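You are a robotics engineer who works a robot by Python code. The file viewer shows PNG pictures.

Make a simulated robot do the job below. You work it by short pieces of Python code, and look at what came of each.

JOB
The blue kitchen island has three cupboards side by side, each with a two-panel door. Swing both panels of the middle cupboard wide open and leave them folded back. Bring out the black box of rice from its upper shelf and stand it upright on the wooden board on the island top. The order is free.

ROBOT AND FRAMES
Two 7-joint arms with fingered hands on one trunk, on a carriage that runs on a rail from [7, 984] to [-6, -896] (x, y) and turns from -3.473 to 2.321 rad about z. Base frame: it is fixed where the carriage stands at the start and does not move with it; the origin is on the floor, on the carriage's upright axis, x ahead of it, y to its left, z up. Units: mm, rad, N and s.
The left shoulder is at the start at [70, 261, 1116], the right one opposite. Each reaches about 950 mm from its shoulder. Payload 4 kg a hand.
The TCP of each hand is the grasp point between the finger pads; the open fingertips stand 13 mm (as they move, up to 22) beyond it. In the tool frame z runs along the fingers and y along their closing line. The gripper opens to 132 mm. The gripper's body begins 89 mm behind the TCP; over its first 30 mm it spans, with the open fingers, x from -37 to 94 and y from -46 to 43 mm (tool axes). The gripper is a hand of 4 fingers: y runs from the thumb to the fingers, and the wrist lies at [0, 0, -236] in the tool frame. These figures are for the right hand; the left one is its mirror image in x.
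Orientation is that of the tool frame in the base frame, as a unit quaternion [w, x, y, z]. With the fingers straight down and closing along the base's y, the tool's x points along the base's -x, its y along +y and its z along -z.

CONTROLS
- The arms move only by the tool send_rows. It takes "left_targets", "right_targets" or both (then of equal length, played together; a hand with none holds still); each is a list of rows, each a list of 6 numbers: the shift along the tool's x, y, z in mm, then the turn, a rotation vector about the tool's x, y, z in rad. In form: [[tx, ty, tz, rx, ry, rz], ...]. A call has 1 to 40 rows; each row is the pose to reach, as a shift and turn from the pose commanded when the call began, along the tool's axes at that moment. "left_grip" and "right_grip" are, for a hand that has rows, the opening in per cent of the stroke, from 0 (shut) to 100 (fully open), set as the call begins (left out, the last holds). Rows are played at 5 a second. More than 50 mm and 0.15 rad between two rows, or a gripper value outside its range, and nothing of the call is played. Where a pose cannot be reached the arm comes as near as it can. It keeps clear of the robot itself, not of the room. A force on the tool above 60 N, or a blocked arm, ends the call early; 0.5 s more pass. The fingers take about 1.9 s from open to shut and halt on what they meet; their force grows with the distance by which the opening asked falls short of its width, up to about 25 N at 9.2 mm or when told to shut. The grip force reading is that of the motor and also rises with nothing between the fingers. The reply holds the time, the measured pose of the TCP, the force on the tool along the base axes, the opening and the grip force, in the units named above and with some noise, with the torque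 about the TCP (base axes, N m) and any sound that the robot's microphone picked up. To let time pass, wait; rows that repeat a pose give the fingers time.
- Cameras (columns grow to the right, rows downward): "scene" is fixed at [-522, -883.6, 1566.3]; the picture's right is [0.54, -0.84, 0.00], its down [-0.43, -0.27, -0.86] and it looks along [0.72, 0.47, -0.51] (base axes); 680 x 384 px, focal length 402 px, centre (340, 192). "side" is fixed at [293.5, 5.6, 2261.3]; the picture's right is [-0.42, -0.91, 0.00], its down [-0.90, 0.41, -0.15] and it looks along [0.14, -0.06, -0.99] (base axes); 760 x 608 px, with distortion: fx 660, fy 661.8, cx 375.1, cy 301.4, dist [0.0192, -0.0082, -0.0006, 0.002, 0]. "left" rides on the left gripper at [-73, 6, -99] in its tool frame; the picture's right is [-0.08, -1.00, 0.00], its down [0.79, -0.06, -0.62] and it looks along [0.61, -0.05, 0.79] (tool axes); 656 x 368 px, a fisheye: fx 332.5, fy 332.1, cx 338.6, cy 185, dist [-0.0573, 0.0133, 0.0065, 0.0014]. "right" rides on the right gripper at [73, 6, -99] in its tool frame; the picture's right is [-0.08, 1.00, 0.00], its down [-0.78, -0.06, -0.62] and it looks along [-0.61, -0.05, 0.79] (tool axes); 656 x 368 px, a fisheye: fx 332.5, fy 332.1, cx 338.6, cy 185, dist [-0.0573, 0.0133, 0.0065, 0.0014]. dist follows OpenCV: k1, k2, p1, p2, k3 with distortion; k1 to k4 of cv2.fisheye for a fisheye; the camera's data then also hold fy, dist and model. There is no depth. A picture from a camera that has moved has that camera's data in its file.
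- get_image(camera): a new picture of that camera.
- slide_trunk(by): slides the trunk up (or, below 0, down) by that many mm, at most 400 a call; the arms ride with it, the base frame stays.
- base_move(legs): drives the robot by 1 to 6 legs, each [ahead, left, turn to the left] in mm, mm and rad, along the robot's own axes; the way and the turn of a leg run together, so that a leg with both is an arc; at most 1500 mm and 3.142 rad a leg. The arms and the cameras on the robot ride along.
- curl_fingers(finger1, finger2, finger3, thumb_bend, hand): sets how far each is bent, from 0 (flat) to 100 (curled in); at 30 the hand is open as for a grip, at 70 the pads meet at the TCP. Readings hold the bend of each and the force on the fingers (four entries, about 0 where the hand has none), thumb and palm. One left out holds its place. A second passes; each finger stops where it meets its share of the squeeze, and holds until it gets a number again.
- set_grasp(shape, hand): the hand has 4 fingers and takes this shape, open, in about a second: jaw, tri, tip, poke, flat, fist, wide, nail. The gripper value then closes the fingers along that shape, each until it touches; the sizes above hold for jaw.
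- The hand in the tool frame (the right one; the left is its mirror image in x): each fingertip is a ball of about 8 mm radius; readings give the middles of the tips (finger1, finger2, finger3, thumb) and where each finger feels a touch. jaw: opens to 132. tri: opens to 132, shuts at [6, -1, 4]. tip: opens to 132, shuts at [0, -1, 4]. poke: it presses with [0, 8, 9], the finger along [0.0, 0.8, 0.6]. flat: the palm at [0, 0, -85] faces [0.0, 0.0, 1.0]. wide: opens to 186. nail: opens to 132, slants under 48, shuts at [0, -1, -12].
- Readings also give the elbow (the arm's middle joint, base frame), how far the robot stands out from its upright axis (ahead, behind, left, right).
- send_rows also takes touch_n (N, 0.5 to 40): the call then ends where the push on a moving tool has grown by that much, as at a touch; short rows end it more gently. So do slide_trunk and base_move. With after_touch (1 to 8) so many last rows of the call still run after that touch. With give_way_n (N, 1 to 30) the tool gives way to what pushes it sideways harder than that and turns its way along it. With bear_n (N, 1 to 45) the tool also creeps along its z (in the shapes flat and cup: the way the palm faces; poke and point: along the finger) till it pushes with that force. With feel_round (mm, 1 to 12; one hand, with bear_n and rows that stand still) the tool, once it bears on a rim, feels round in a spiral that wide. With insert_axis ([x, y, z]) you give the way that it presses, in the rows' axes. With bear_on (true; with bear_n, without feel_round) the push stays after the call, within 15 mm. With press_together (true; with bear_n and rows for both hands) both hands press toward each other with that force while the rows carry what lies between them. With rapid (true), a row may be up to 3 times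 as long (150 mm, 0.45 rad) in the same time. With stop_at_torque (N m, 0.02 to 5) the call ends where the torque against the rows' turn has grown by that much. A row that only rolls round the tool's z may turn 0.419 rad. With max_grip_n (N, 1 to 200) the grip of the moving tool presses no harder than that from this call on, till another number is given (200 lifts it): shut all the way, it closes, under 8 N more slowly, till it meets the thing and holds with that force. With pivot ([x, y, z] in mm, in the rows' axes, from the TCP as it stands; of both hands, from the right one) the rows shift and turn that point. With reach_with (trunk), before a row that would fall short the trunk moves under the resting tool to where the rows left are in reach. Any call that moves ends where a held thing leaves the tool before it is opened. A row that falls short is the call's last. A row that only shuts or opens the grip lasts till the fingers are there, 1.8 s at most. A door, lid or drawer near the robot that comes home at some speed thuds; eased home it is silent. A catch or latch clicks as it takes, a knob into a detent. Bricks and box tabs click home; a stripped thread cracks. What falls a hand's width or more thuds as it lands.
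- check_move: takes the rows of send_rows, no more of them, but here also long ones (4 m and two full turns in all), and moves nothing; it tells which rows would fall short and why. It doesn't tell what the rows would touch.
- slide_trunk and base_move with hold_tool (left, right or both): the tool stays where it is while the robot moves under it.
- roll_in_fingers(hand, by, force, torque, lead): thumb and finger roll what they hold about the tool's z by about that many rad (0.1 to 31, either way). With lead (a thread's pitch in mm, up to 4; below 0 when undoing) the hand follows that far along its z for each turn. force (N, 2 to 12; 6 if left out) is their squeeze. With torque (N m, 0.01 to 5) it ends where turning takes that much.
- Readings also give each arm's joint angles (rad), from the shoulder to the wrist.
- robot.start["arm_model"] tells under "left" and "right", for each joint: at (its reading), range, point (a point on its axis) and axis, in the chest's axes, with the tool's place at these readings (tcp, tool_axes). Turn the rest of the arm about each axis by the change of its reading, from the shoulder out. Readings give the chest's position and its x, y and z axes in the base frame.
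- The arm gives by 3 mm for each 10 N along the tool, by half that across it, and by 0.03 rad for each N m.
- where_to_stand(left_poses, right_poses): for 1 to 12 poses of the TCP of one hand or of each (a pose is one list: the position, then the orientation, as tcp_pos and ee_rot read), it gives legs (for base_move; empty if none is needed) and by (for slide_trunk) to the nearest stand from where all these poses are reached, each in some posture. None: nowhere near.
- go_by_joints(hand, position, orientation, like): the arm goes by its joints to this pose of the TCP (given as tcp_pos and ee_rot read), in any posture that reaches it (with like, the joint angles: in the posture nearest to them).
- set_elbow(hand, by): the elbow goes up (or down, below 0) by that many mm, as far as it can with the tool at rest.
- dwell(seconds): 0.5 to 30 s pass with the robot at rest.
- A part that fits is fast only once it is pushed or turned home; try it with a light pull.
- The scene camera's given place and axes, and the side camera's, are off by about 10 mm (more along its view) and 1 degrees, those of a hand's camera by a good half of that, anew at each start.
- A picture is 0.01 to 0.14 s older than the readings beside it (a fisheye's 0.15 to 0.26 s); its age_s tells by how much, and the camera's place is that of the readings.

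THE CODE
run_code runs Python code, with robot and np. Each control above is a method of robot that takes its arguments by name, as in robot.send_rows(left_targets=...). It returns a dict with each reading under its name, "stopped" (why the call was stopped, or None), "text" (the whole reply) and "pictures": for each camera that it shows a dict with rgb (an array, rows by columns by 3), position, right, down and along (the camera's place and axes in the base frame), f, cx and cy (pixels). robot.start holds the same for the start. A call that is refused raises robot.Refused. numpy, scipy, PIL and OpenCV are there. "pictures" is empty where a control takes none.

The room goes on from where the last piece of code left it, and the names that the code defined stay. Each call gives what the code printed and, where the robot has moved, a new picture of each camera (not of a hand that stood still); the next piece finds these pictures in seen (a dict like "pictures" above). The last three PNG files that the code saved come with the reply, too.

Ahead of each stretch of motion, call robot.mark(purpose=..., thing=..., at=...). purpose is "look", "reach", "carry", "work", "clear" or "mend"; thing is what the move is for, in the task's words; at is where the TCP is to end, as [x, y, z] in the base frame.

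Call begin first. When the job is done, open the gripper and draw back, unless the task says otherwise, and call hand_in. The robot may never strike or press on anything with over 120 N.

Request:
begin()

```text
The code runs in /workdir/runs/start0.
t: 0.0
left_tcp_pos: [408.5, -37.7, 808.9]
left_ee_rot: [0.0, 0.0, 1.0, 0.0]
left_force: [-0.5, 0.5, 0.0]
left_torque: [0.0, -0.01, 0.05]
left_opening: 131.9
left_gripper_force: 0.1
left_shape: jaw
left_bend: [30.0, 30.0, 30.0, 30.0]
left_finger forces: [0.0, 0.0, 0.0, 0.0, 0.0, 0.0]
left_fingertips: [[-23.0, 73.9, 5.2], [0.5, 73.5, 4.3], [22.6, 74.2, 4.4], [-0.1, -76.1, 4.8]]
left_joint angles: [1.171, 0.155, -1.318, 1.738, -1.939, 1.808, -0.082]
left_elbow: [413.6, 290.6, 978.3]
right_tcp_pos: [344.8, -458.0, 812.5]
right_ee_rot: [0.0, -0.001, 1.0, 0.0]
right_force: [0.2, 0.2, -0.1]
right_torque: [-0.02, 0.01, 0.0]
right_opening: 131.7
right_gripper_force: 0.1
right_shape: jaw
right_bend: [30.0, 30.0, 30.0, 30.0]
right_finger forces: [0.0, 0.0, 0.0, 0.0, 0.0, 0.0]
right_fingertips: [[23.6, 73.6, 5.3], [-0.2, 74.1, 5.5], [-23.1, 73.9, 4.8], [-0.1, -74.6, 3.8]]
right_joint angles: [0.073, 1.864, -0.517, 2.505, 1.391, -1.077, -0.681]
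right_elbow: [91.7, -623.7, 1211.6]
trunk travel left (down, up): [-593.0, 347.0]
robot x, y, heading: [0.1, 2.6, -0.002]
stands out: [520.0, 218.0, 1195.0, 1107.0]
chest position: [1.4, -0.5, 1115.6]
chest axes: [[1.0, 0.0, 0.0], [0.0, 1.0, 0.0], [0.0, 0.0, 1.0]]
at 0 s; pictures: scene, right, left, side
```

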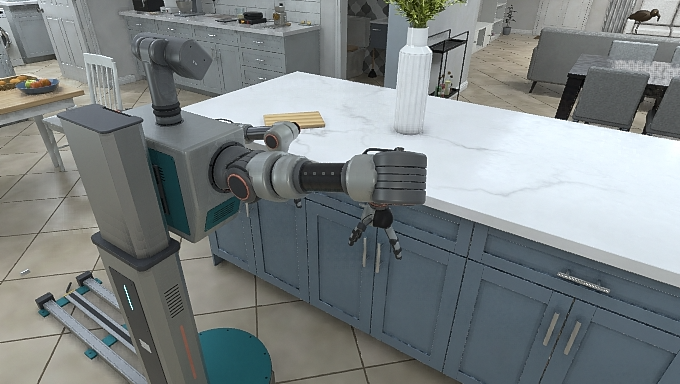

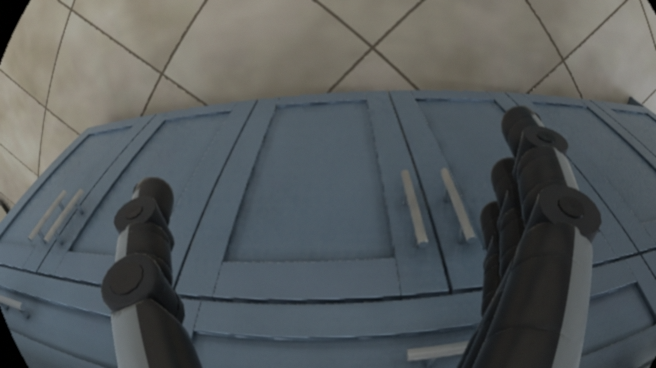

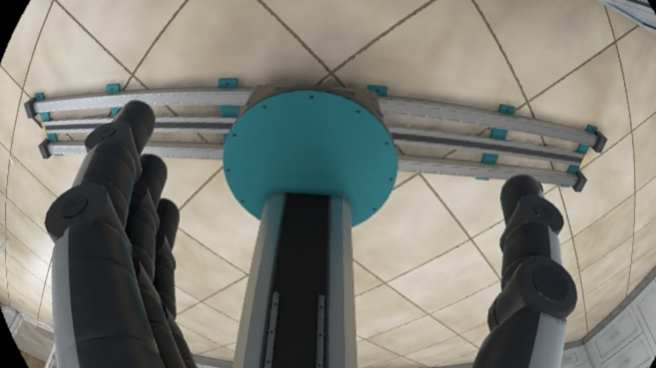

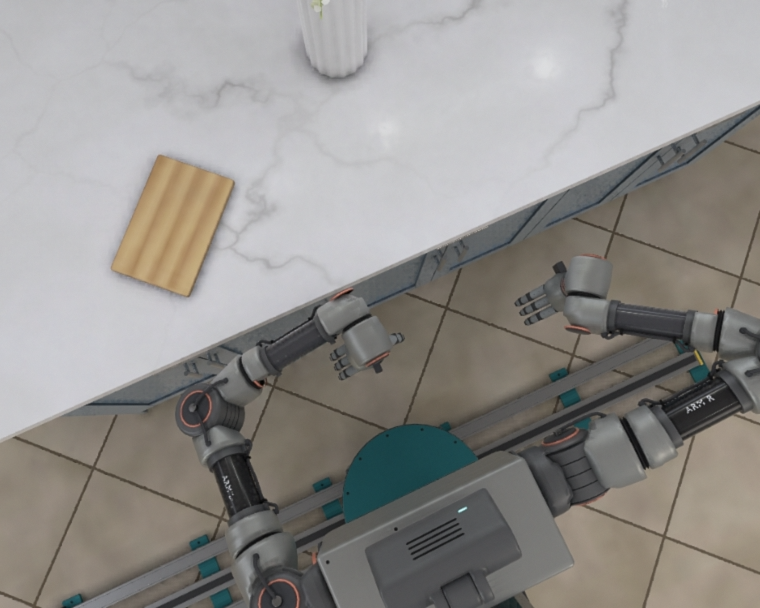

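```python
import numpy as np, cv2, json
from PIL import Image
s=robot.start
print(s.keys())
for k,v in s['pictures'].items():
    print(k,{a:(b if a!='rgb' else b.shape) for a,b in v.items()})
print(s['arm_model'])
import os; print(os.getcwd(), os.listdir('.'))
def save(p,name,sc=2,box=None):
    im=p['rgb'] if isinstance(p,dict) else p
    im=Image.fromarray(im)
    if box: im=im.crop(box)
    im=im.resize((int(im.width*sc),int(im.height*sc)),Image.LANCZOS); im.save(name)
P0=s['pictures']
save(P0['scene'],'a.png',2.5); save(P0['right'],'b.png',2.5); save(P0['side'],'c.png',2)
```

```text
dict_keys(['stopped', 'text', 't', 'left_tcp_pos', 'left_ee_rot', 'left_force', 'left_torque', 'left_opening', 'left_gripper_force', 'left_shape', 'left_bend', 'left_finger forces', 'left_fingertips', 'left_joint angles', 'left_elbow', 'right_tcp_pos', 'right_ee_rot', 'right_force', 'right_torque', 'right_opening', 'right_gripper_force', 'right_shape', 'right_bend', 'right_finger forces', 'right_fingertips', 'right_joint angles', 'right_elbow', 'trunk travel left (down, up)', 'robot x, y, heading', 'stands out', 'chest position', 'chest axes', 'pictures', 'arm_model'])
scene {'position': array([-522. , -883.6, 1566.3]), 'right': array([ 0.5406, -0.8413,  0.    ]), 'down': array([-0.4277, -0.2748, -0.8611]), 'along': array([ 0.7245,  0.4655, -0.5084]), 'f': 401.6, 'cx': 340.0, 'cy': 192.0, 'age_s': 0.049, 'rgb': (384, 680, 3)}
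right {'position': array([ 272. , -451.3,  911.1]), 'right': array([ 0.0755,  0.9971, -0.001 ]), 'down': array([ 0.7849, -0.0588,  0.6167]), 'along': array([ 0.6149, -0.0473, -0.7872]), 'f': 332.5, 'cx': 338.6, 'cy': 185.0, 'fy': 332.1, 'dist': array([-0.0573,  0.0133,  0.0065,  0.0014]), 'model': 'fisheye', 'age_s': 0.251, 'rgb': (368, 656, 3)}
left {'position': array([482. , -30.9, 906.6]), 'right': array([ 7.910e-02, -9.969e-01,  1.000e-04]), 'down': array([-0.7854, -0.0623,  0.6159]), 'along': array([-0.6139, -0.0488, -0.7879]), 'f': 332.5, 'cx': 338.6, 'cy': 185.0, 'fy': 332.1, 'dist': array([-0.0573,  0.0133,  0.0065,  0.0014]), 'model': 'fisheye', 'age_s': 0.198, 'rgb': (368, 656, 3)}
side {'position': array([ 293.5,    5.6, 2261.3]), 'right': array([-0.4192, -0.9079,  0.    ]), 'down': array([-0.897 ,  0.4142, -0.1541]), 'along': array([ 0.1399, -0.0646, -0.988 ]), 'f': 660.0, 'cx': 375.1, 'cy': 301.4, 'fy': 661.8, 'dist': array([ 0.0192, -0.0082, -0.0006,  0.002 ,  0.    ]), 'model': 'radial', 'age_s': 0.039, 'rgb': (608, 760, 3)}
{'left': {'at': [1.17181, 0.15516, -1.31703, 1.738, -1.93889, 1.80799, -0.08255], 'range': [[-1.15192, 2.96706], [-0.40143, 2.56563], [-2.56563, 2.56563], [0.03491, 2.51327], [-2.86234, 2.86234], [-2.00713, 2.00713], [-3.00197, 3.00197]], 'point': [[70.0, 187.9, 0.0], [70.0, 261.0, 0.0], [171.8, 278.3, -42.9], [416.6, 288.6, -137.6], [454.5, 186.0, -123.7], [408.0, -37.0, -71.0], [408.1, -37.0, -126.0]], 'axis': [[0.0, -1.0, 0.0], [0.3885, 0.0, 0.9214], [-0.9104, -0.1546, 0.3839], [-0.3403, -0.2481, -0.907], [-0.0806, 0.9687, -0.2347], [0.9965, 0.083, 0.0002], [-0.0002, -0.0002, 1.0]], 'slides': [False, False, False, False, False, False, False], 'tcp': [408.1, -37.0, -307.3], 'tool_axes': [[-1.0, -0.0005, -0.0002], [-0.0005, 1.0, 0.0002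], [0.0002, 0.0002, -1.0]]}, 'right': {'at': [0.07261, 1.86436, -0.51644, 2.50542, 1.3912, -1.07652, -0.67998], 'range': [[-1.15192, 2.96706], [-0.40143, 2.56563], [-2.56563, 2.56563], [0.03491, 2.51327], [-2.86234, 2.86234], [-2.00713, 2.00713], [-3.00197, 3.00197]], 'point': [[70.0, -187.9, 0.0], [70.0, -261.0, 0.0], [67.7, -368.0, 32.3], [90.4, -622.2, 94.7], [171.2, -571.2, 39.6], [345.7, -457.9, -67.0], [345.7, -457.9, -122.0]], 'axis': [[0.0, -1.0, 0.0], [-0.9974, 0.0, -0.0726], [-0.021, -0.9572, 0.2886], [0.432, 0.2517, 0.866], [0.5526, 0.685, -0.4747], [0.7784, -0.6277, 0.0003], [0.0, -0.0005, -1.0]], 'slides': [False, False, False, False, False, False, False], 'tcp': [345.7, -458.0, -303.3], 'tool_axes': [[-1.0, -0.0013, 0.0], [-0.0013, 1.0, -0.0005], [0.0, -0.0005, -1.0]]}}
/workdir/runs/start0 ['now.json', '.link', '.new', '.mark', '.shown', 'printed.txt', 'pics']
at 0 s; pictures: a.png, b.png, c.png
```

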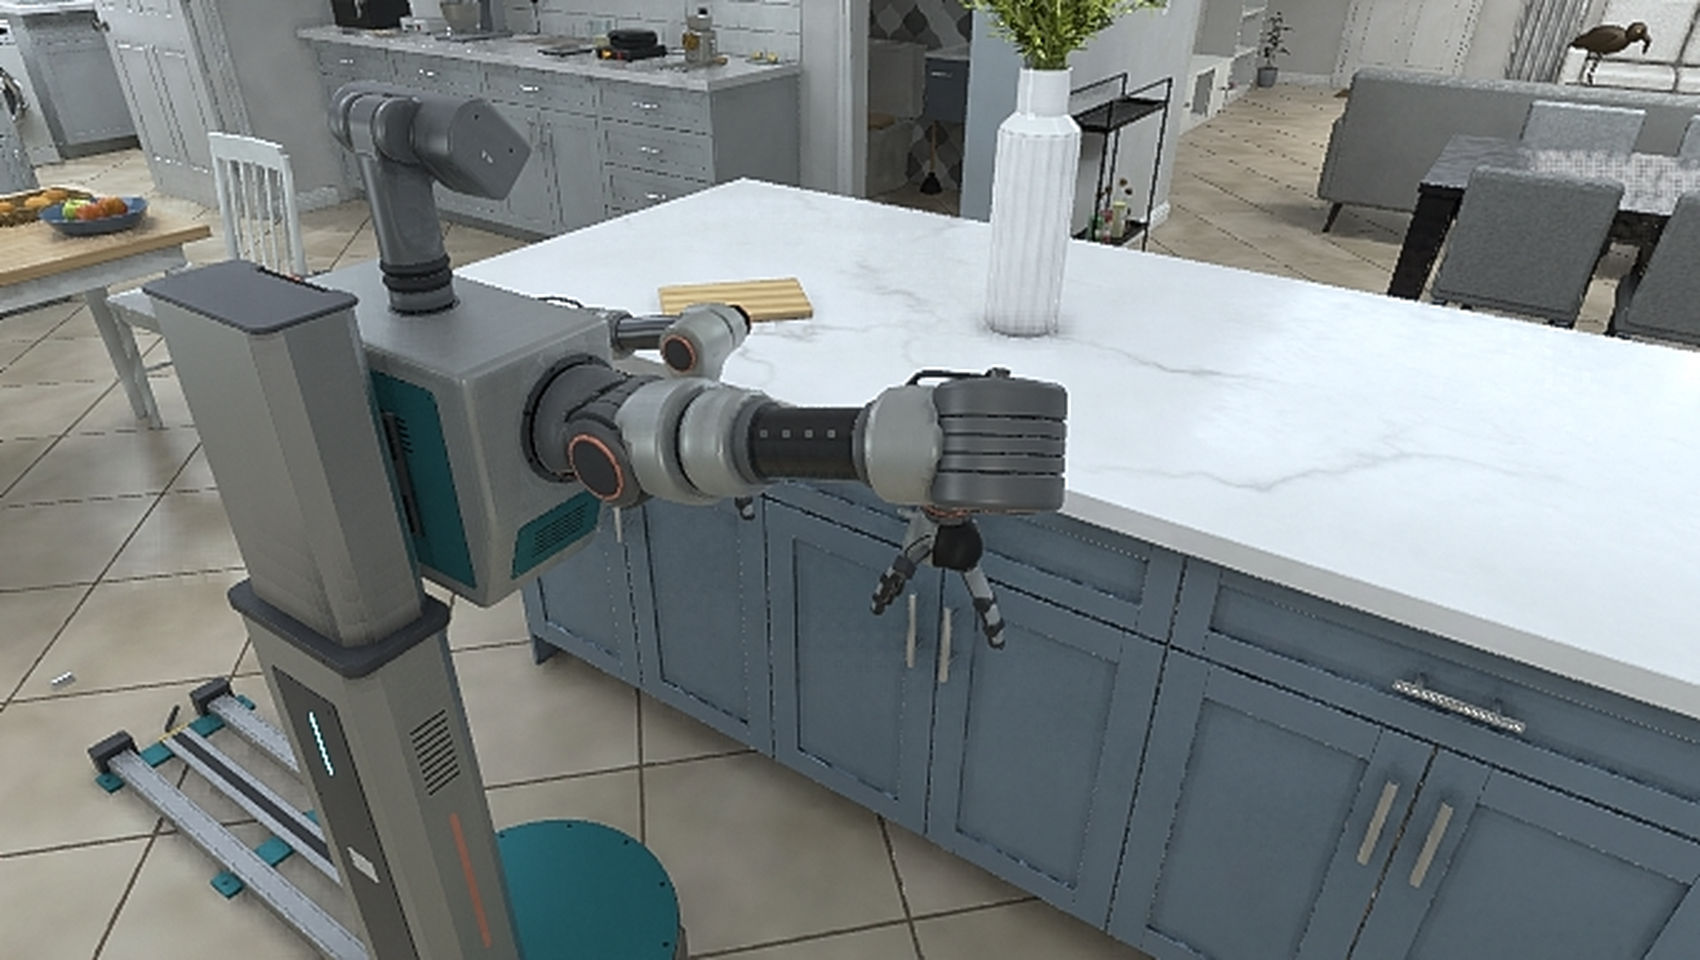

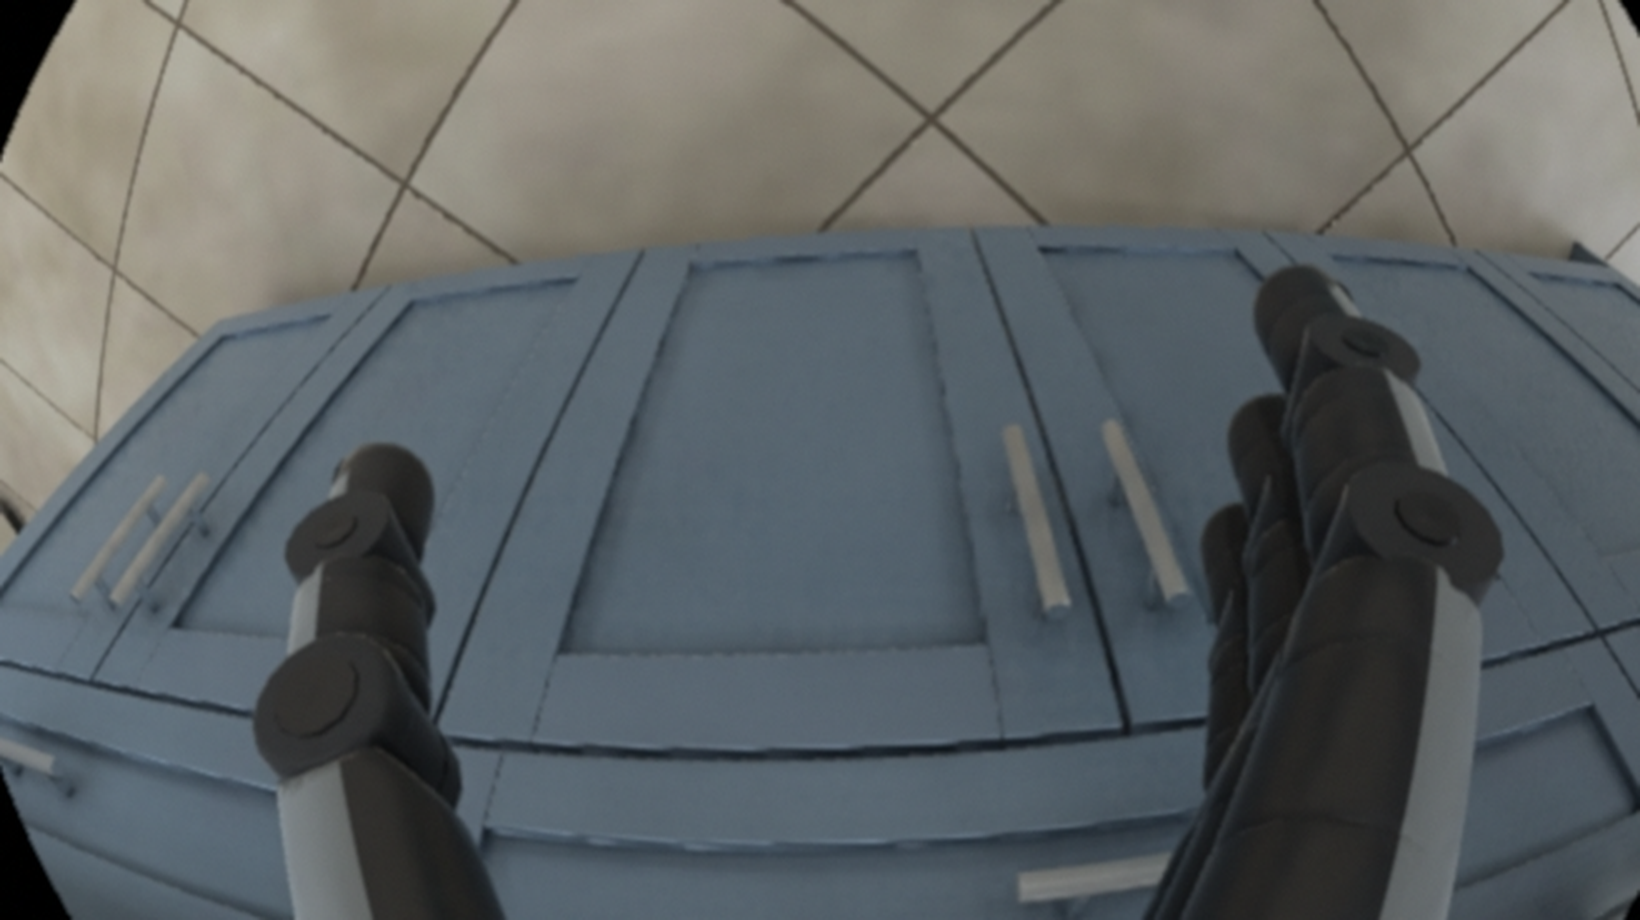

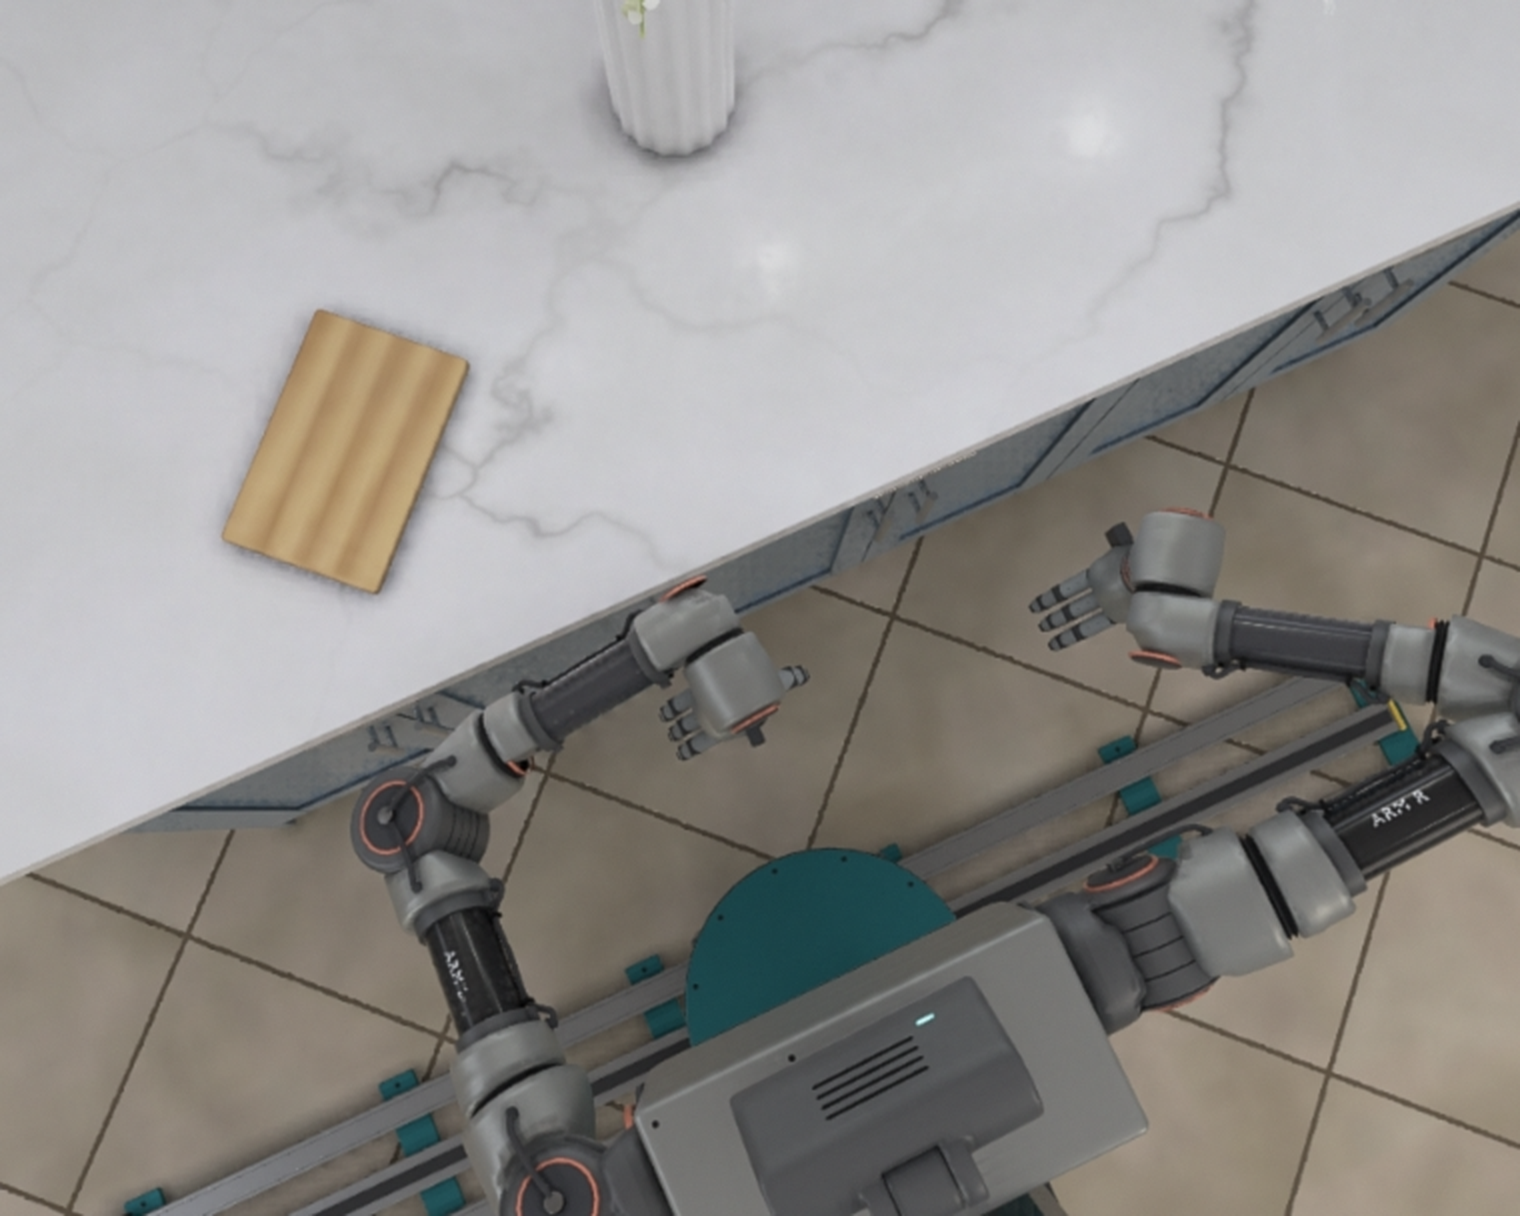

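```python
from scipy.spatial.transform import Rotation as Rot
from scipy.optimize import least_squares
def camR(p): return np.array([p['right'],p['down'],p['along']]).T
def camK(p): return np.array([[p['f'],0,p['cx']],[0,p.get('fy',p['f']),p['cy']],[0,0,1.]])
def ray(p,uv):
    uv=np.array(uv,float).reshape(1,1,2); K=camK(p); m=p.get('model')
    if m=='fisheye':
        x=(uv[0,0,0]-p['cx'])/p['f']; y=(uv[0,0,1]-p['cy'])/p['fy']; td=np.hypot(x,y); k=p['dist']; t=td
        for _ in range(30):
            t-= (t*(1+k[0]*t**2+k[1]*t**4+k[2]*t**6+k[3]*t**8)-td)/(1+3*k[0]*t**2+5*k[1]*t**4+7*k[2]*t**6+9*k[3]*t**8)
        d=np.array([np.sin(t)*x/max(td,1e-9),np.sin(t)*y/max(td,1e-9),np.cos(t)])
    elif m=='radial':
        n=cv2.undistortPoints(uv,K,np.array(p['dist']))[0,0]; d=np.array([n[0],n[1],1])
    else:
        d=np.array([(uv[0,0,0]-p['cx'])/p['f'],(uv[0,0,1]-p['cy'])/p['f'],1])
    d=camR(p)@d
    return np.array(p['position'],float),d/np.linalg.norm(d)
def proj(p,X):
    X=np.atleast_2d(np.array(X,float)); c=(X-p['position'])@camR(p); m=p.get('model')
    if m=='fisheye':
        r=np.hypot(c[:,0],c[:,1]); t=np.arctan2(r,c[:,2]); k=p['dist']; td=t*(1+k[0]*t**2+k[1]*t**4+k[2]*t**6+k[3]*t**8)
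        o=np.stack([p['cx']+p['f']*td*c[:,0]/np.maximum(r,1e-9),p['cy']+p['fy']*td*c[:,1]/np.maximum(r,1e-9)],1)
    elif m=='radial':
        o=cv2.projectPoints(c,np.zeros(3),np.zeros(3),camK(p),np.array(p['dist']))[0][:,0]
    else:
        o=np.stack([p['cx']+p['f']*c[:,0]/c[:,2],p['cy']+p['f']*c[:,1]/c[:,2]],1)
    return o.squeeze()
def tri(*obs):
    A=np.zeros((3,3));b=np.zeros(3);L=[]
    for p,uv in obs:
        o,d=ray(p,uv);M=np.eye(3)-np.outer(d,d);A+=M;b+=M@o;L.append((o,M))
    X=np.linalg.solve(A,b)
    return X.round(1),[round(float(np.linalg.norm(M@(X-o))),1) for o,M in L]
def hit(p,uv,ax,val):
    o,d=ray(p,uv); t=(val-o[ax])/d[ax]; return (o+t*d).round(1)
def crop(p,box,sc,name,step=10,gain=1):
    rgb=p['rgb'] if isinstance(p,dict) else p
    im=np.array(Image.fromarray(rgb).crop(box).resize((int((box[2]-box[0])*sc),int((box[3]-box[1])*sc)),Image.BICUBIC))
    im=np.clip(im.astype(float)*gain,0,255).astype(np.uint8).copy()
    for u in range((box[0]//step+1)*step,box[2],step):
        x=int((u-box[0]+.5)*sc); cv2.line(im,(x,0),(x,8),(255,255,0),1); cv2.putText(im,str(u),(x-12,22),0,0.4,(255,255,0),1)
    for v in range((box[1]//step+1)*step,box[3],step):
        y=int((v-box[1]+.5)*sc); cv2.line(im,(0,y),(8,y),(255,255,0),1); cv2.putText(im,str(v),(10,y+4),0,0.4,(255,255,0),1)
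    Image.fromarray(im).save(name)
crop(P0['scene'],(290,180,490,384),5,'a.png')
crop(P0['right'],(370,80,520,320),5,'b.png')
crop(P0['side'],(380,170,560,310),6,'c.png')
```

```text
at 0 s; pictures: a.png, b.png, c.png
```

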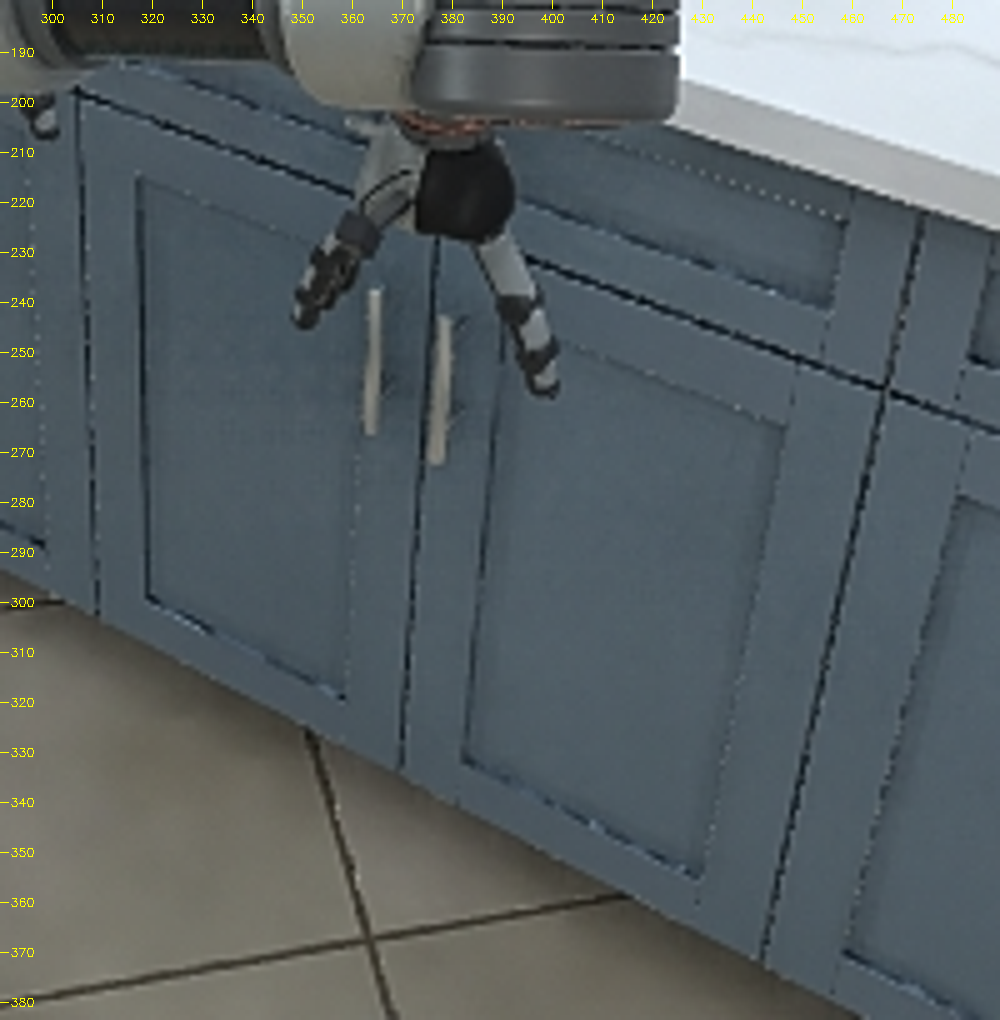

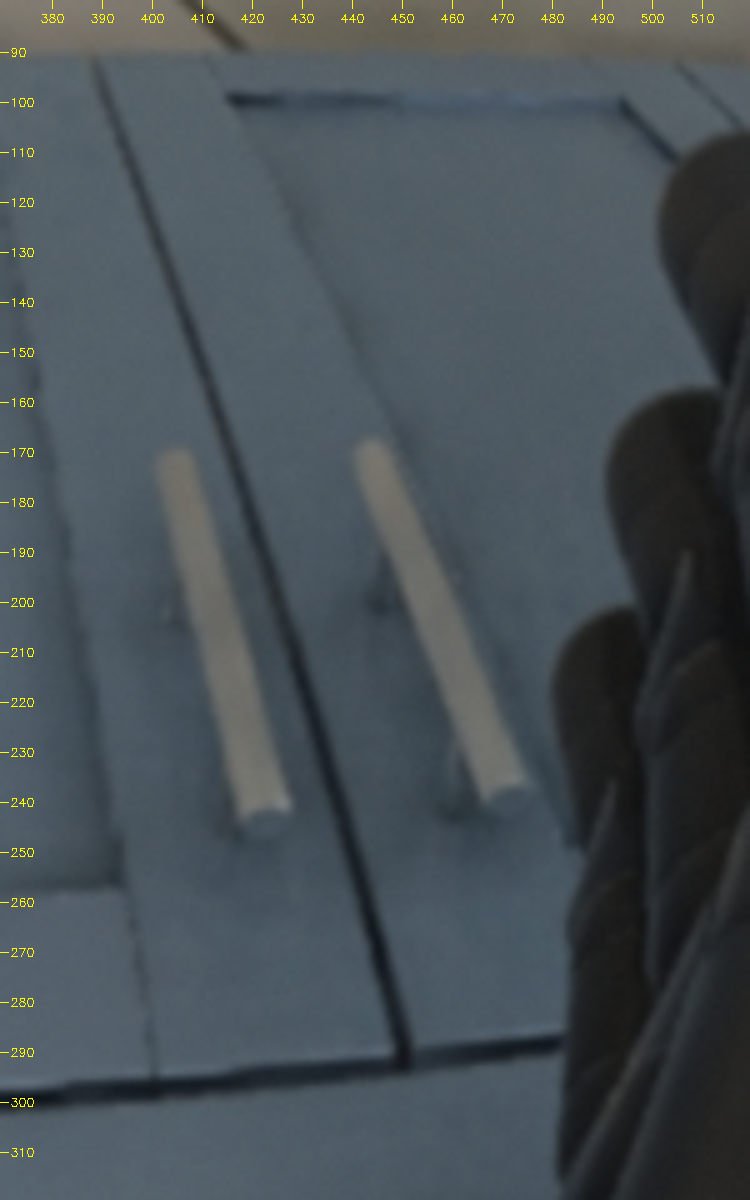

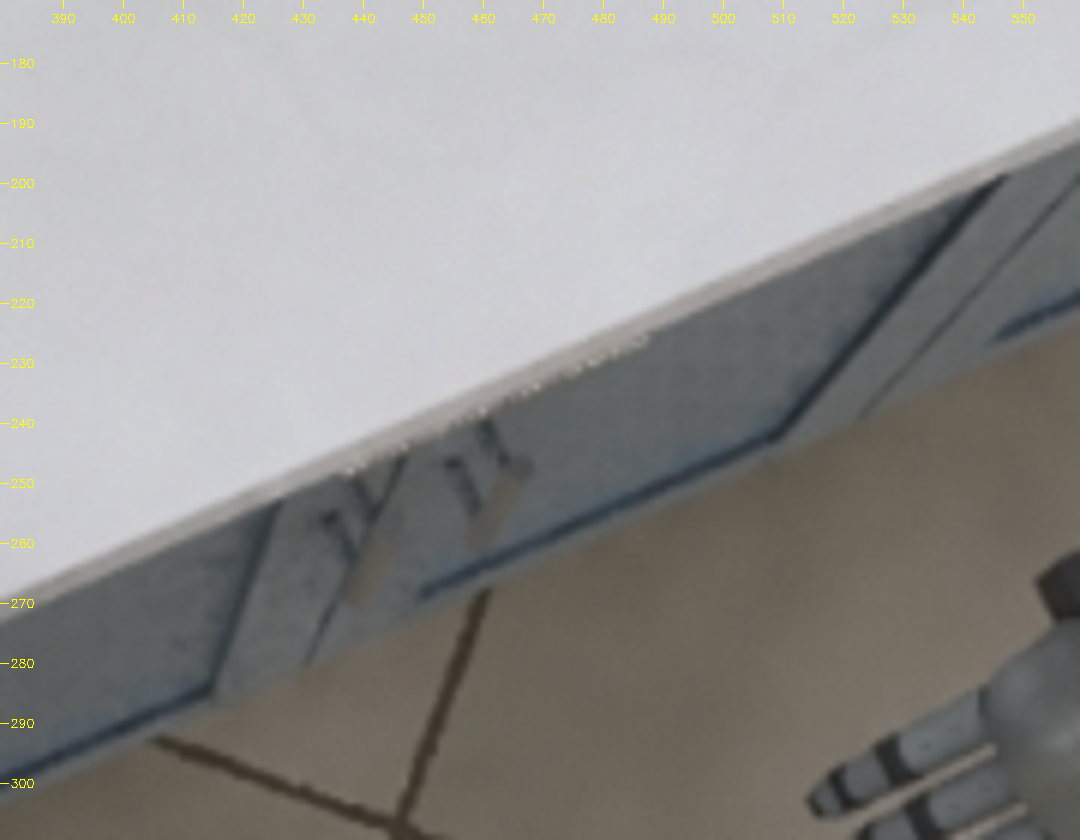

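```python
S,Rr,D,Lf=P0['scene'],P0['right'],P0['side'],P0['left']
print('RH top',tri((S,(378.8,242.7)),(Rr,(422.3,243.5)),(D,(465.7,247))), tri((S,(378.8,242.7)),(Rr,(422.3,243.5))))
print('RH bot',tri((S,(376.8,272)),(Rr,(404.3,171)),(D,(459,261))))
print('LH top',tri((S,(364.7,237.6)),(Rr,(470.5,239)),(D,(445,256))))
print('LH bot',tri((S,(363.7,266)),(Rr,(443.7,169)),(D,(438,269.5))))
print('mid bottom',tri((S,(369.7,333.5)),(Rr,(388.5,91)),(D,(430.5,280.5))))
print('right hinge bottom',tri((S,(442,372)),(Rr,(257,100)),(D,(522.5,239))))
print('left hinge bottom',tri((S,(309,303)),(Rr,(505,92))))
print('right hinge top',tri((S,(466.7,257.5)),(Rr,(173,294))))
print('left hinge top',tri((S,(305,197.5)),(Rr,(641,253))))
print('floor cross',tri((S,(363.5,367.5)),(Rr,(372.5,47.5)),(D,(446,308.5))), hit(S,(363.5,367.5),2,0),hit(Rr,(372.5,47.5),2,0),hit(D,(446,308.5),2,0))
crop(S,(240,90,440,160),6,'a.png')
crop(D,(90,130,270,320),5,'b.png')
```

```text
RH top (array([ 553.4, -368. ,  655.6]), [6.2, 12.2, 6.7]) (array([ 507.8, -388.3,  696.8]), [7.5, 7.5])
RH bot (array([ 551.4, -367.6,  513.2]), [5.1, 13.1, 8.4])
LH top (array([ 554.1, -308.7,  655.1]), [7.2, 11.2, 4.4])
LH bot (array([ 555.3, -305.9,  509.9]), [3.5, 11.7, 8.4])
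mid bottom (array([ 590.8, -336.4,  102.3]), [7.9, 14.3, 6.5])
right hinge bottom (array([ 584.1, -679.2,  106.7]), [11.8, 18.0, 7.7])
left hinge bottom (array([628.4,  36.2,  43.8]), [6.3, 6.3])
right hinge top (array([ 571.2, -677.8,  714.8]), [6.3, 6.3])
left hinge top (array([595.6,   2.7, 707.4]), [5.6, 5.6])
floor cross (array([ 496.9, -362.2,  -10.6]), [7.8, 17.0, 9.5]) [ 485.8 -359.2    0. ] [ 506.1 -375.4    0. ] [ 488.4 -354.5    0. ]
at 0 s; pictures: a.png, b.png
```

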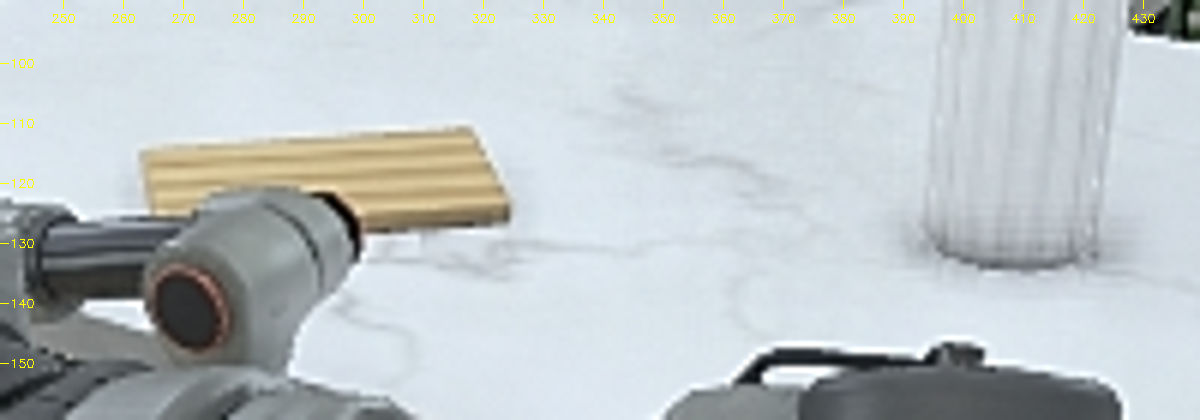

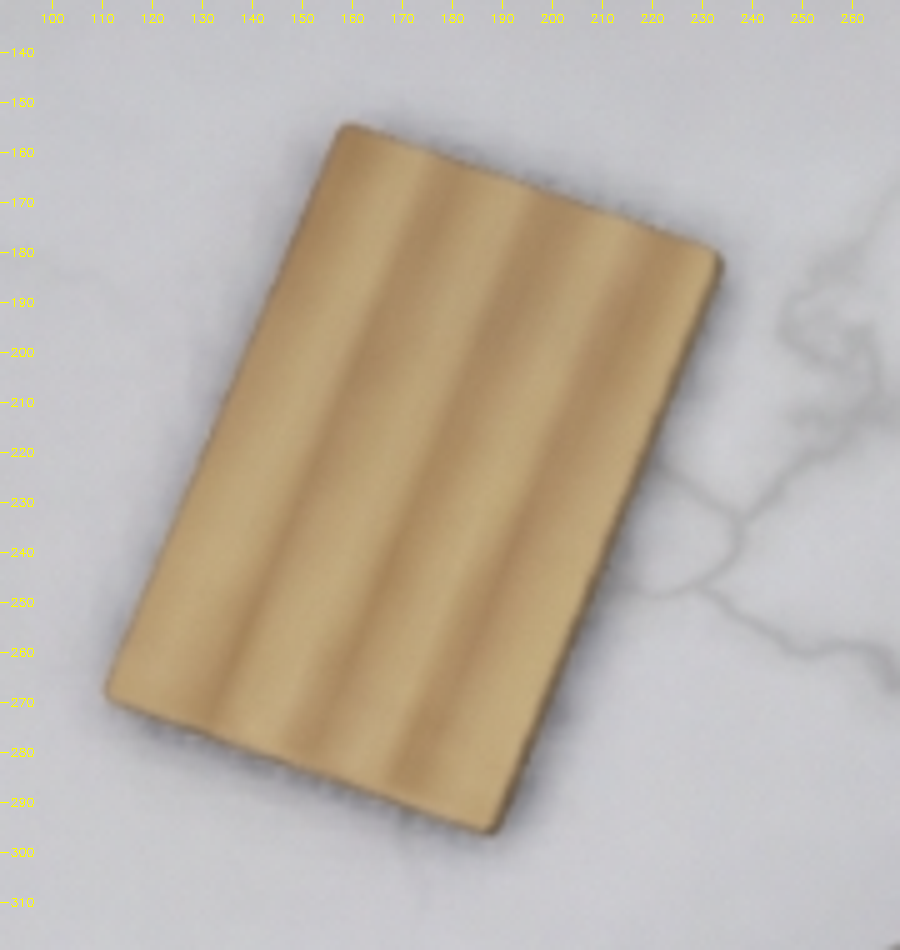

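```python
print(tri((S,(318,110.5)),(D,(158,153.5))),tri((S,(324.5,123)),(D,(234.5,180))),tri((S,(262.5,114.5)),(D,(109.5,269))))
def Rq(q): return Rot.from_quat([q[1],q[2],q[3],q[0]]).as_matrix()
def qR(R):
    q=Rot.from_matrix(R).as_quat(); return [float(q[3]),float(q[0]),float(q[1]),float(q[2])]
def tips(st,h): return np.array(st[h+'_tcp_pos'])+np.array(st[h+'_fingertips'])@Rq(st[h+'_ee_rot']).T
def rect(p,o,ex,ey,nx,ny,res):
    gx,gy=np.meshgrid(np.arange(nx),np.arange(ny))
    X=np.array(o)+res*(gx.reshape(-1,1)*np.array(ex)+gy.reshape(-1,1)*np.array(ey))
    uv=proj(p,X).reshape(ny,nx,2).astype(np.float32)
    c=((X-p['position'])@p['along']).reshape(ny,nx)
    im=cv2.remap(p['rgb'],uv[...,0],uv[...,1],cv2.INTER_CUBIC)
    if p.get('model')!='fisheye': im[c<=0]=0
    return im
ims=[rect(p,(800,1300,0),(0,-1,0),(-1,0,0),866,460,3) for p in (S,D,Rr,Lf)]
Image.fromarray(np.vstack([np.hstack(ims[:2]),np.hstack(ims[2:])])).save('a.png')
def overlay(p,pts,sc=2,box=None,name='b.png',gain=1,col=(255,0,0)):
    if box is None: box=(0,0,p['rgb'].shape[1],p['rgb'].shape[0])
    im=np.array(Image.fromarray(p['rgb']).crop(box).resize((int((box[2]-box[0])*sc),int((box[3]-box[1])*sc)),Image.BICUBIC))
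    im=np.clip(im.astype(float)*gain,0,255).astype(np.uint8).copy()
    for uv in np.atleast_2d(proj(p,pts)):
        cv2.circle(im,(int((uv[0]-box[0]+.5)*sc),int((uv[1]-box[1]+.5)*sc)),2,col,-1)
    if name: Image.fromarray(im).save(name)
    return im
T=np.vstack([tips(s,'left'),tips(s,'right')])
print(proj(S,T),proj(D,T))
overlay(S,T,8,(280,170,420,280),'b.png',1.4); overlay(D,T,5,(310,240,600,400),'c.png',1.3)
```

```text
(array([963.5, 199.9, 930.2]), [4.4, 4.4]) (array([840.7,  76.4, 932.5]), [3.3, 3.3]) (array([775.3, 381.6, 932.2]), [5.9, 5.9])
[[271.13375058 190.96097022]
 [266.9808997  193.48009383]
 [262.78906511 196.04322376]
 [299.12055419 205.22724733]
 [351.70328804 242.94692943]
 [355.5341974  238.95575238]
 [359.31361821 235.06174433]
 [399.18900021 255.16404655]] [[336.34014424 352.92937791]
 [340.86829936 362.53771975]
 [344.7245158  371.85300726]
 [402.23743525 333.89649443]
 [529.7319639  318.48071795]
 [524.63195686 308.92256688]
 [520.11157772 299.57939898]
 [584.56026244 280.99303166]]
at 0 s; pictures: a.png, b.png, c.png
```

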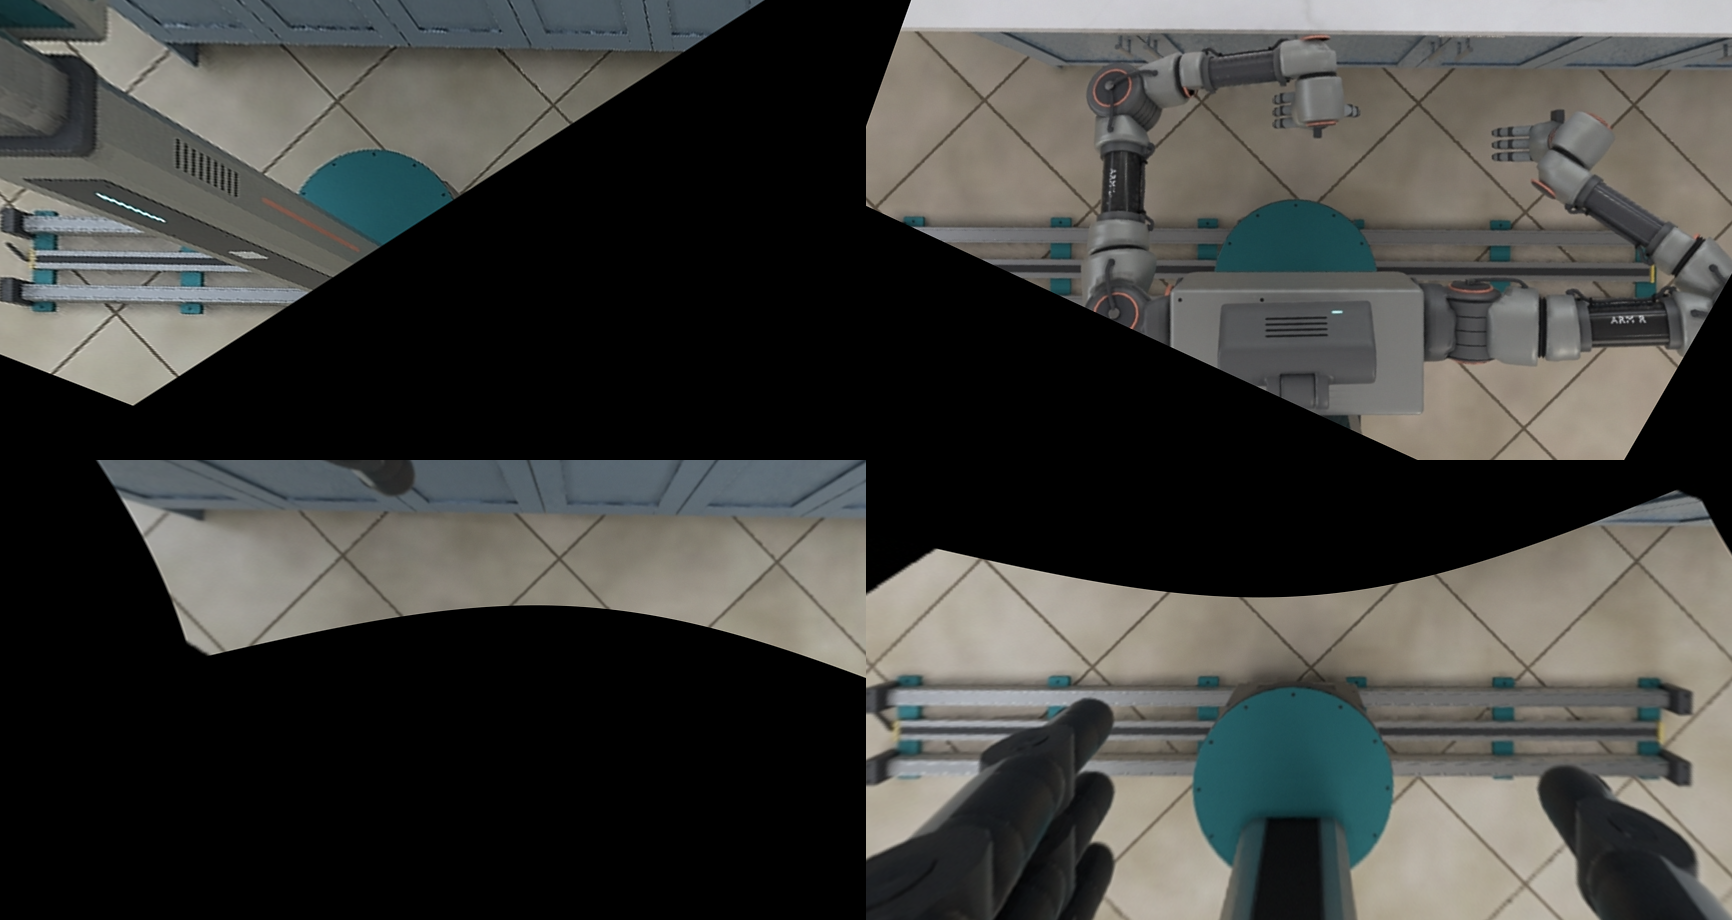

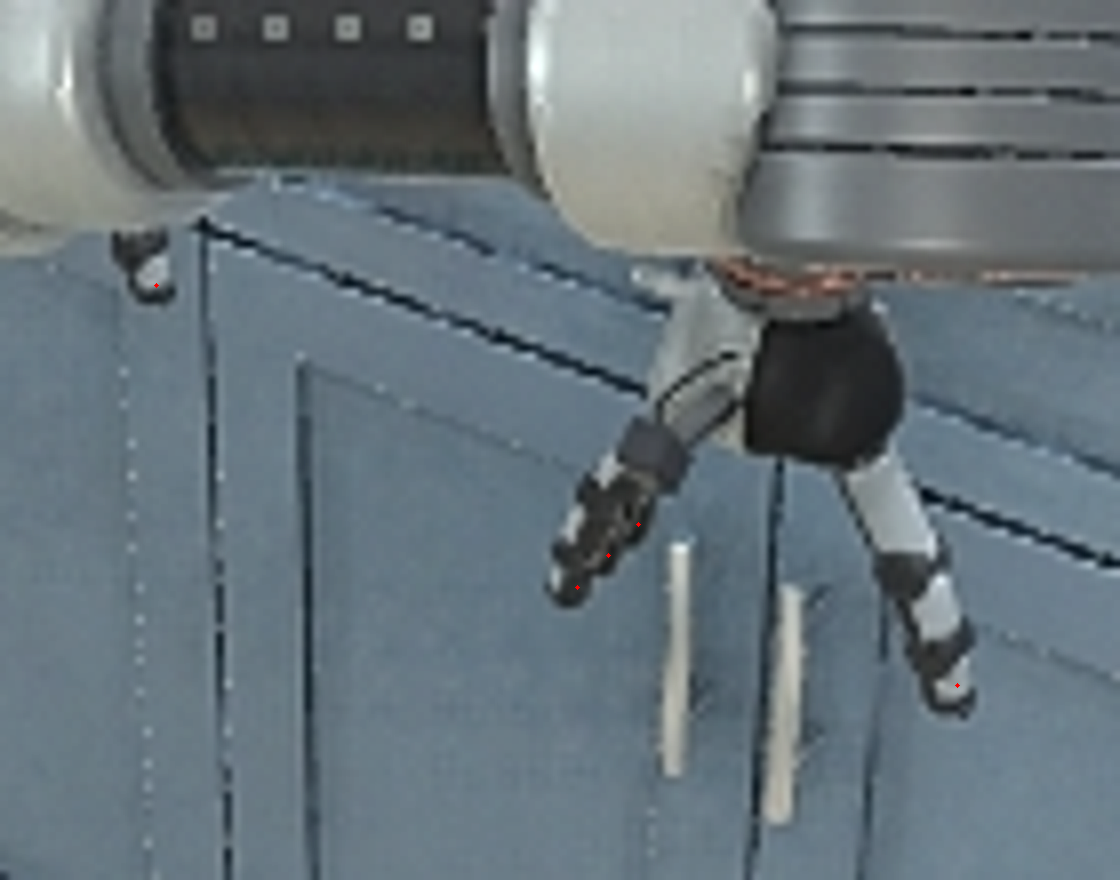

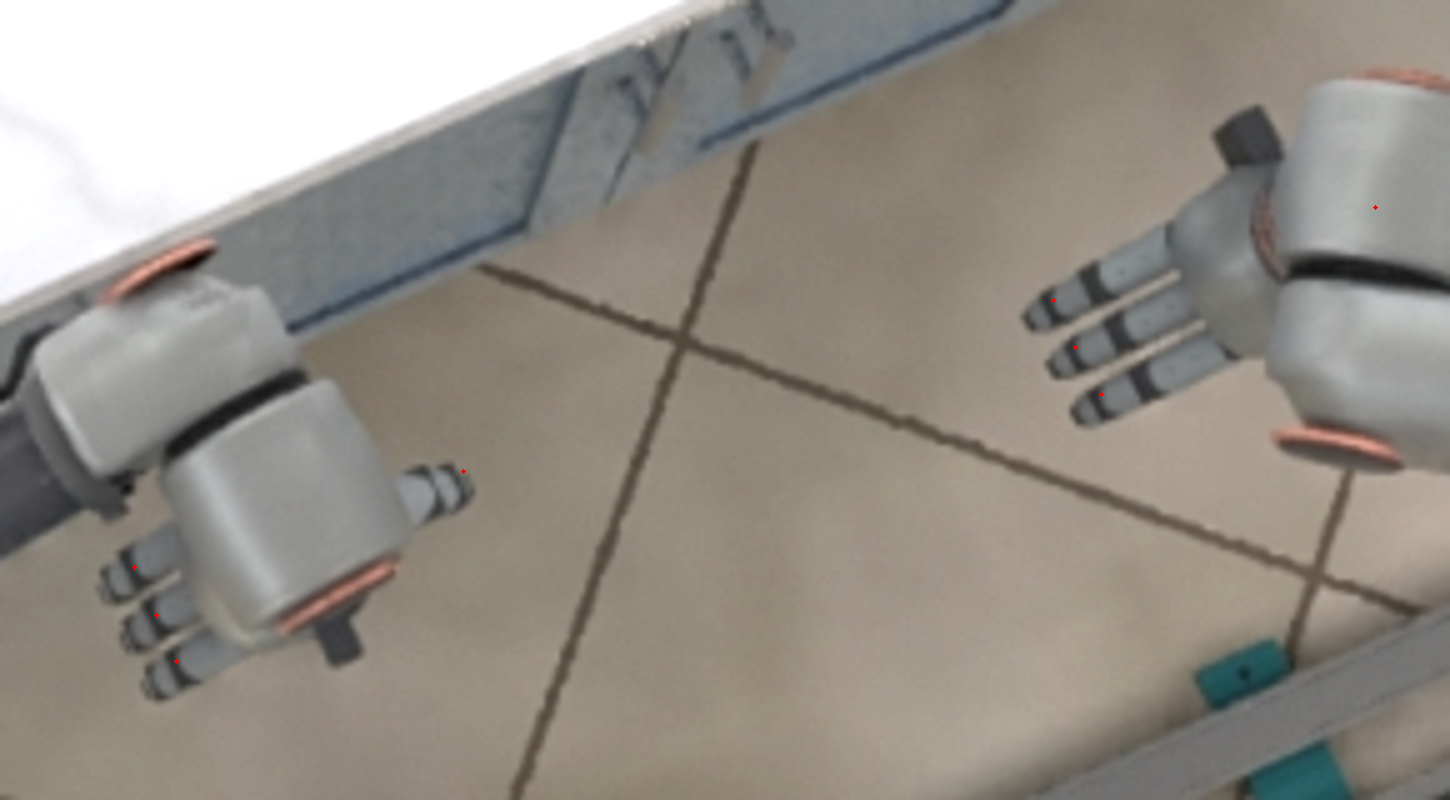

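```python
def floor_cross(p,xy):
    res=1.5;n=121
    im=rect(p,(xy[0]+60*res,xy[1]+60*res,0),(0,-1,0),(-1,0,0),n,n,res)
    g=cv2.cvtColor(im,cv2.COLOR_RGB2GRAY).astype(np.float32)
    t=np.zeros((61,61),np.float32); cv2.line(t,(0,0),(60,60),1,3); cv2.line(t,(0,60),(60,0),1,3); t=-cv2.GaussianBlur(t,(0,0),1.5)
    m=cv2.matchTemplate(g,t,cv2.TM_CCOEFF_NORMED); _,mx,_,loc=cv2.minMaxLoc(m)
    X=np.array([xy[0]+60*res-(loc[1]+30)*res, xy[1]+60*res-(loc[0]+30)*res,0])
    return X,mx
FO=[]
for nm,p in P0.items():
    for i in range(-4,5):
        for j in range(-4,5):
            xy=np.array([490,-360])+i*np.array([325,325])+j*np.array([325,-325])+np.array([(i-j)*325*0.008,0])
            if xy[0]>600 or xy[0]<-900: continue
            uv=proj(p,[xy[0],xy[1],0]); h,w=p['rgb'].shape[:2]
            if not(8<uv[0]<w-8 and 8<uv[1]<h-8): continue
            X,mx=floor_cross(p,xy)
            if mx>0.6: FO.append((nm,i,j,proj(p,X))); print(nm,i,j,X,round(mx,2))
overlay(Rr,tips(s,'right'),2.5,None,'a.png',2); overlay(Lf,tips(s,'left'),2.5,None,'b.png',2)
print(proj(Rr,tips(s,'right')),proj(Lf,tips(s,'left')))
```

```text
scene 0 0 [ 485.5 -358.5    0. ] 0.93
scene 1 -3 [-139.1  955.     0. ] 0.7
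scene 1 -1 [496.7 288.5   0. ] 0.89
scene 3 -4 [ 199.7 1931.5    0. ] 0.83
scene 4 -4 [ 531.8 2253.5    0. ] 0.73
right -2 2 [  485.6 -1687.      0. ] 0.87
right -1 1 [  495.3 -1029.5     0. ] 0.92
right 0 0 [ 505.  -376.5    0. ] 0.97
right 1 -1 [514.7 272.    0. ] 0.9
left -4 0 [ -788.9 -1633.      0. ] 0.72
left -4 1 [ -471. -1955.     0.] 0.68
left -3 0 [ -471.8 -1321.5     0. ] 0.8
left -3 1 [ -150.9 -1643.5     0. ] 0.79
left -2 -2 [-795.  -349.5    0. ] 0.77
left -2 -1 [-471.1 -676.     0. ] 0.9
left -2 1 [  172.2 -1327.5     0. ] 0.9
left -1 -1 [-197.5 -405.     0. ] 0.64
left -1 0 [ 175.9 -683.5    0. ] 0.84
left -1 1 [  496.8 -1010.      0. ] 0.93
left 1 -2 [178.8 622.5   0. ] 0.86
left 2 -4 [-147.4 1617.     0. ] 0.66
left 2 -3 [ 182.5 1283.     0. ] 0.91
side -2 -1 [-484.6 -671.5    0. ] 0.96
side -2 1 [  160.2 -1323.      0. ] 0.96
side -1 0 [ 165.4 -677.5    0. ] 0.87
side -1 1 [  486.3 -1002.5     0. ] 0.94
side 0 0 [ 491.5 -355.5    0. ] 0.97
side 1 -2 [211.8 660.    0. ] 0.62
side 1 -1 [495.2 294.5   0. ] 0.66
side 2 -2 [500.4 946.    0. ] 0.95
[[522.75215332 107.98746589]
 [512.59913346 158.79106544]
 [501.56026321 201.26908108]
 [165.65512165 182.63412399]] [[153.20800148 112.14688202]
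 [164.18400295 163.67443415]
 [173.99892813 203.449667  ]
 [513.54110473 184.27966964]]
at 0 s; pictures: a.png, b.png
```

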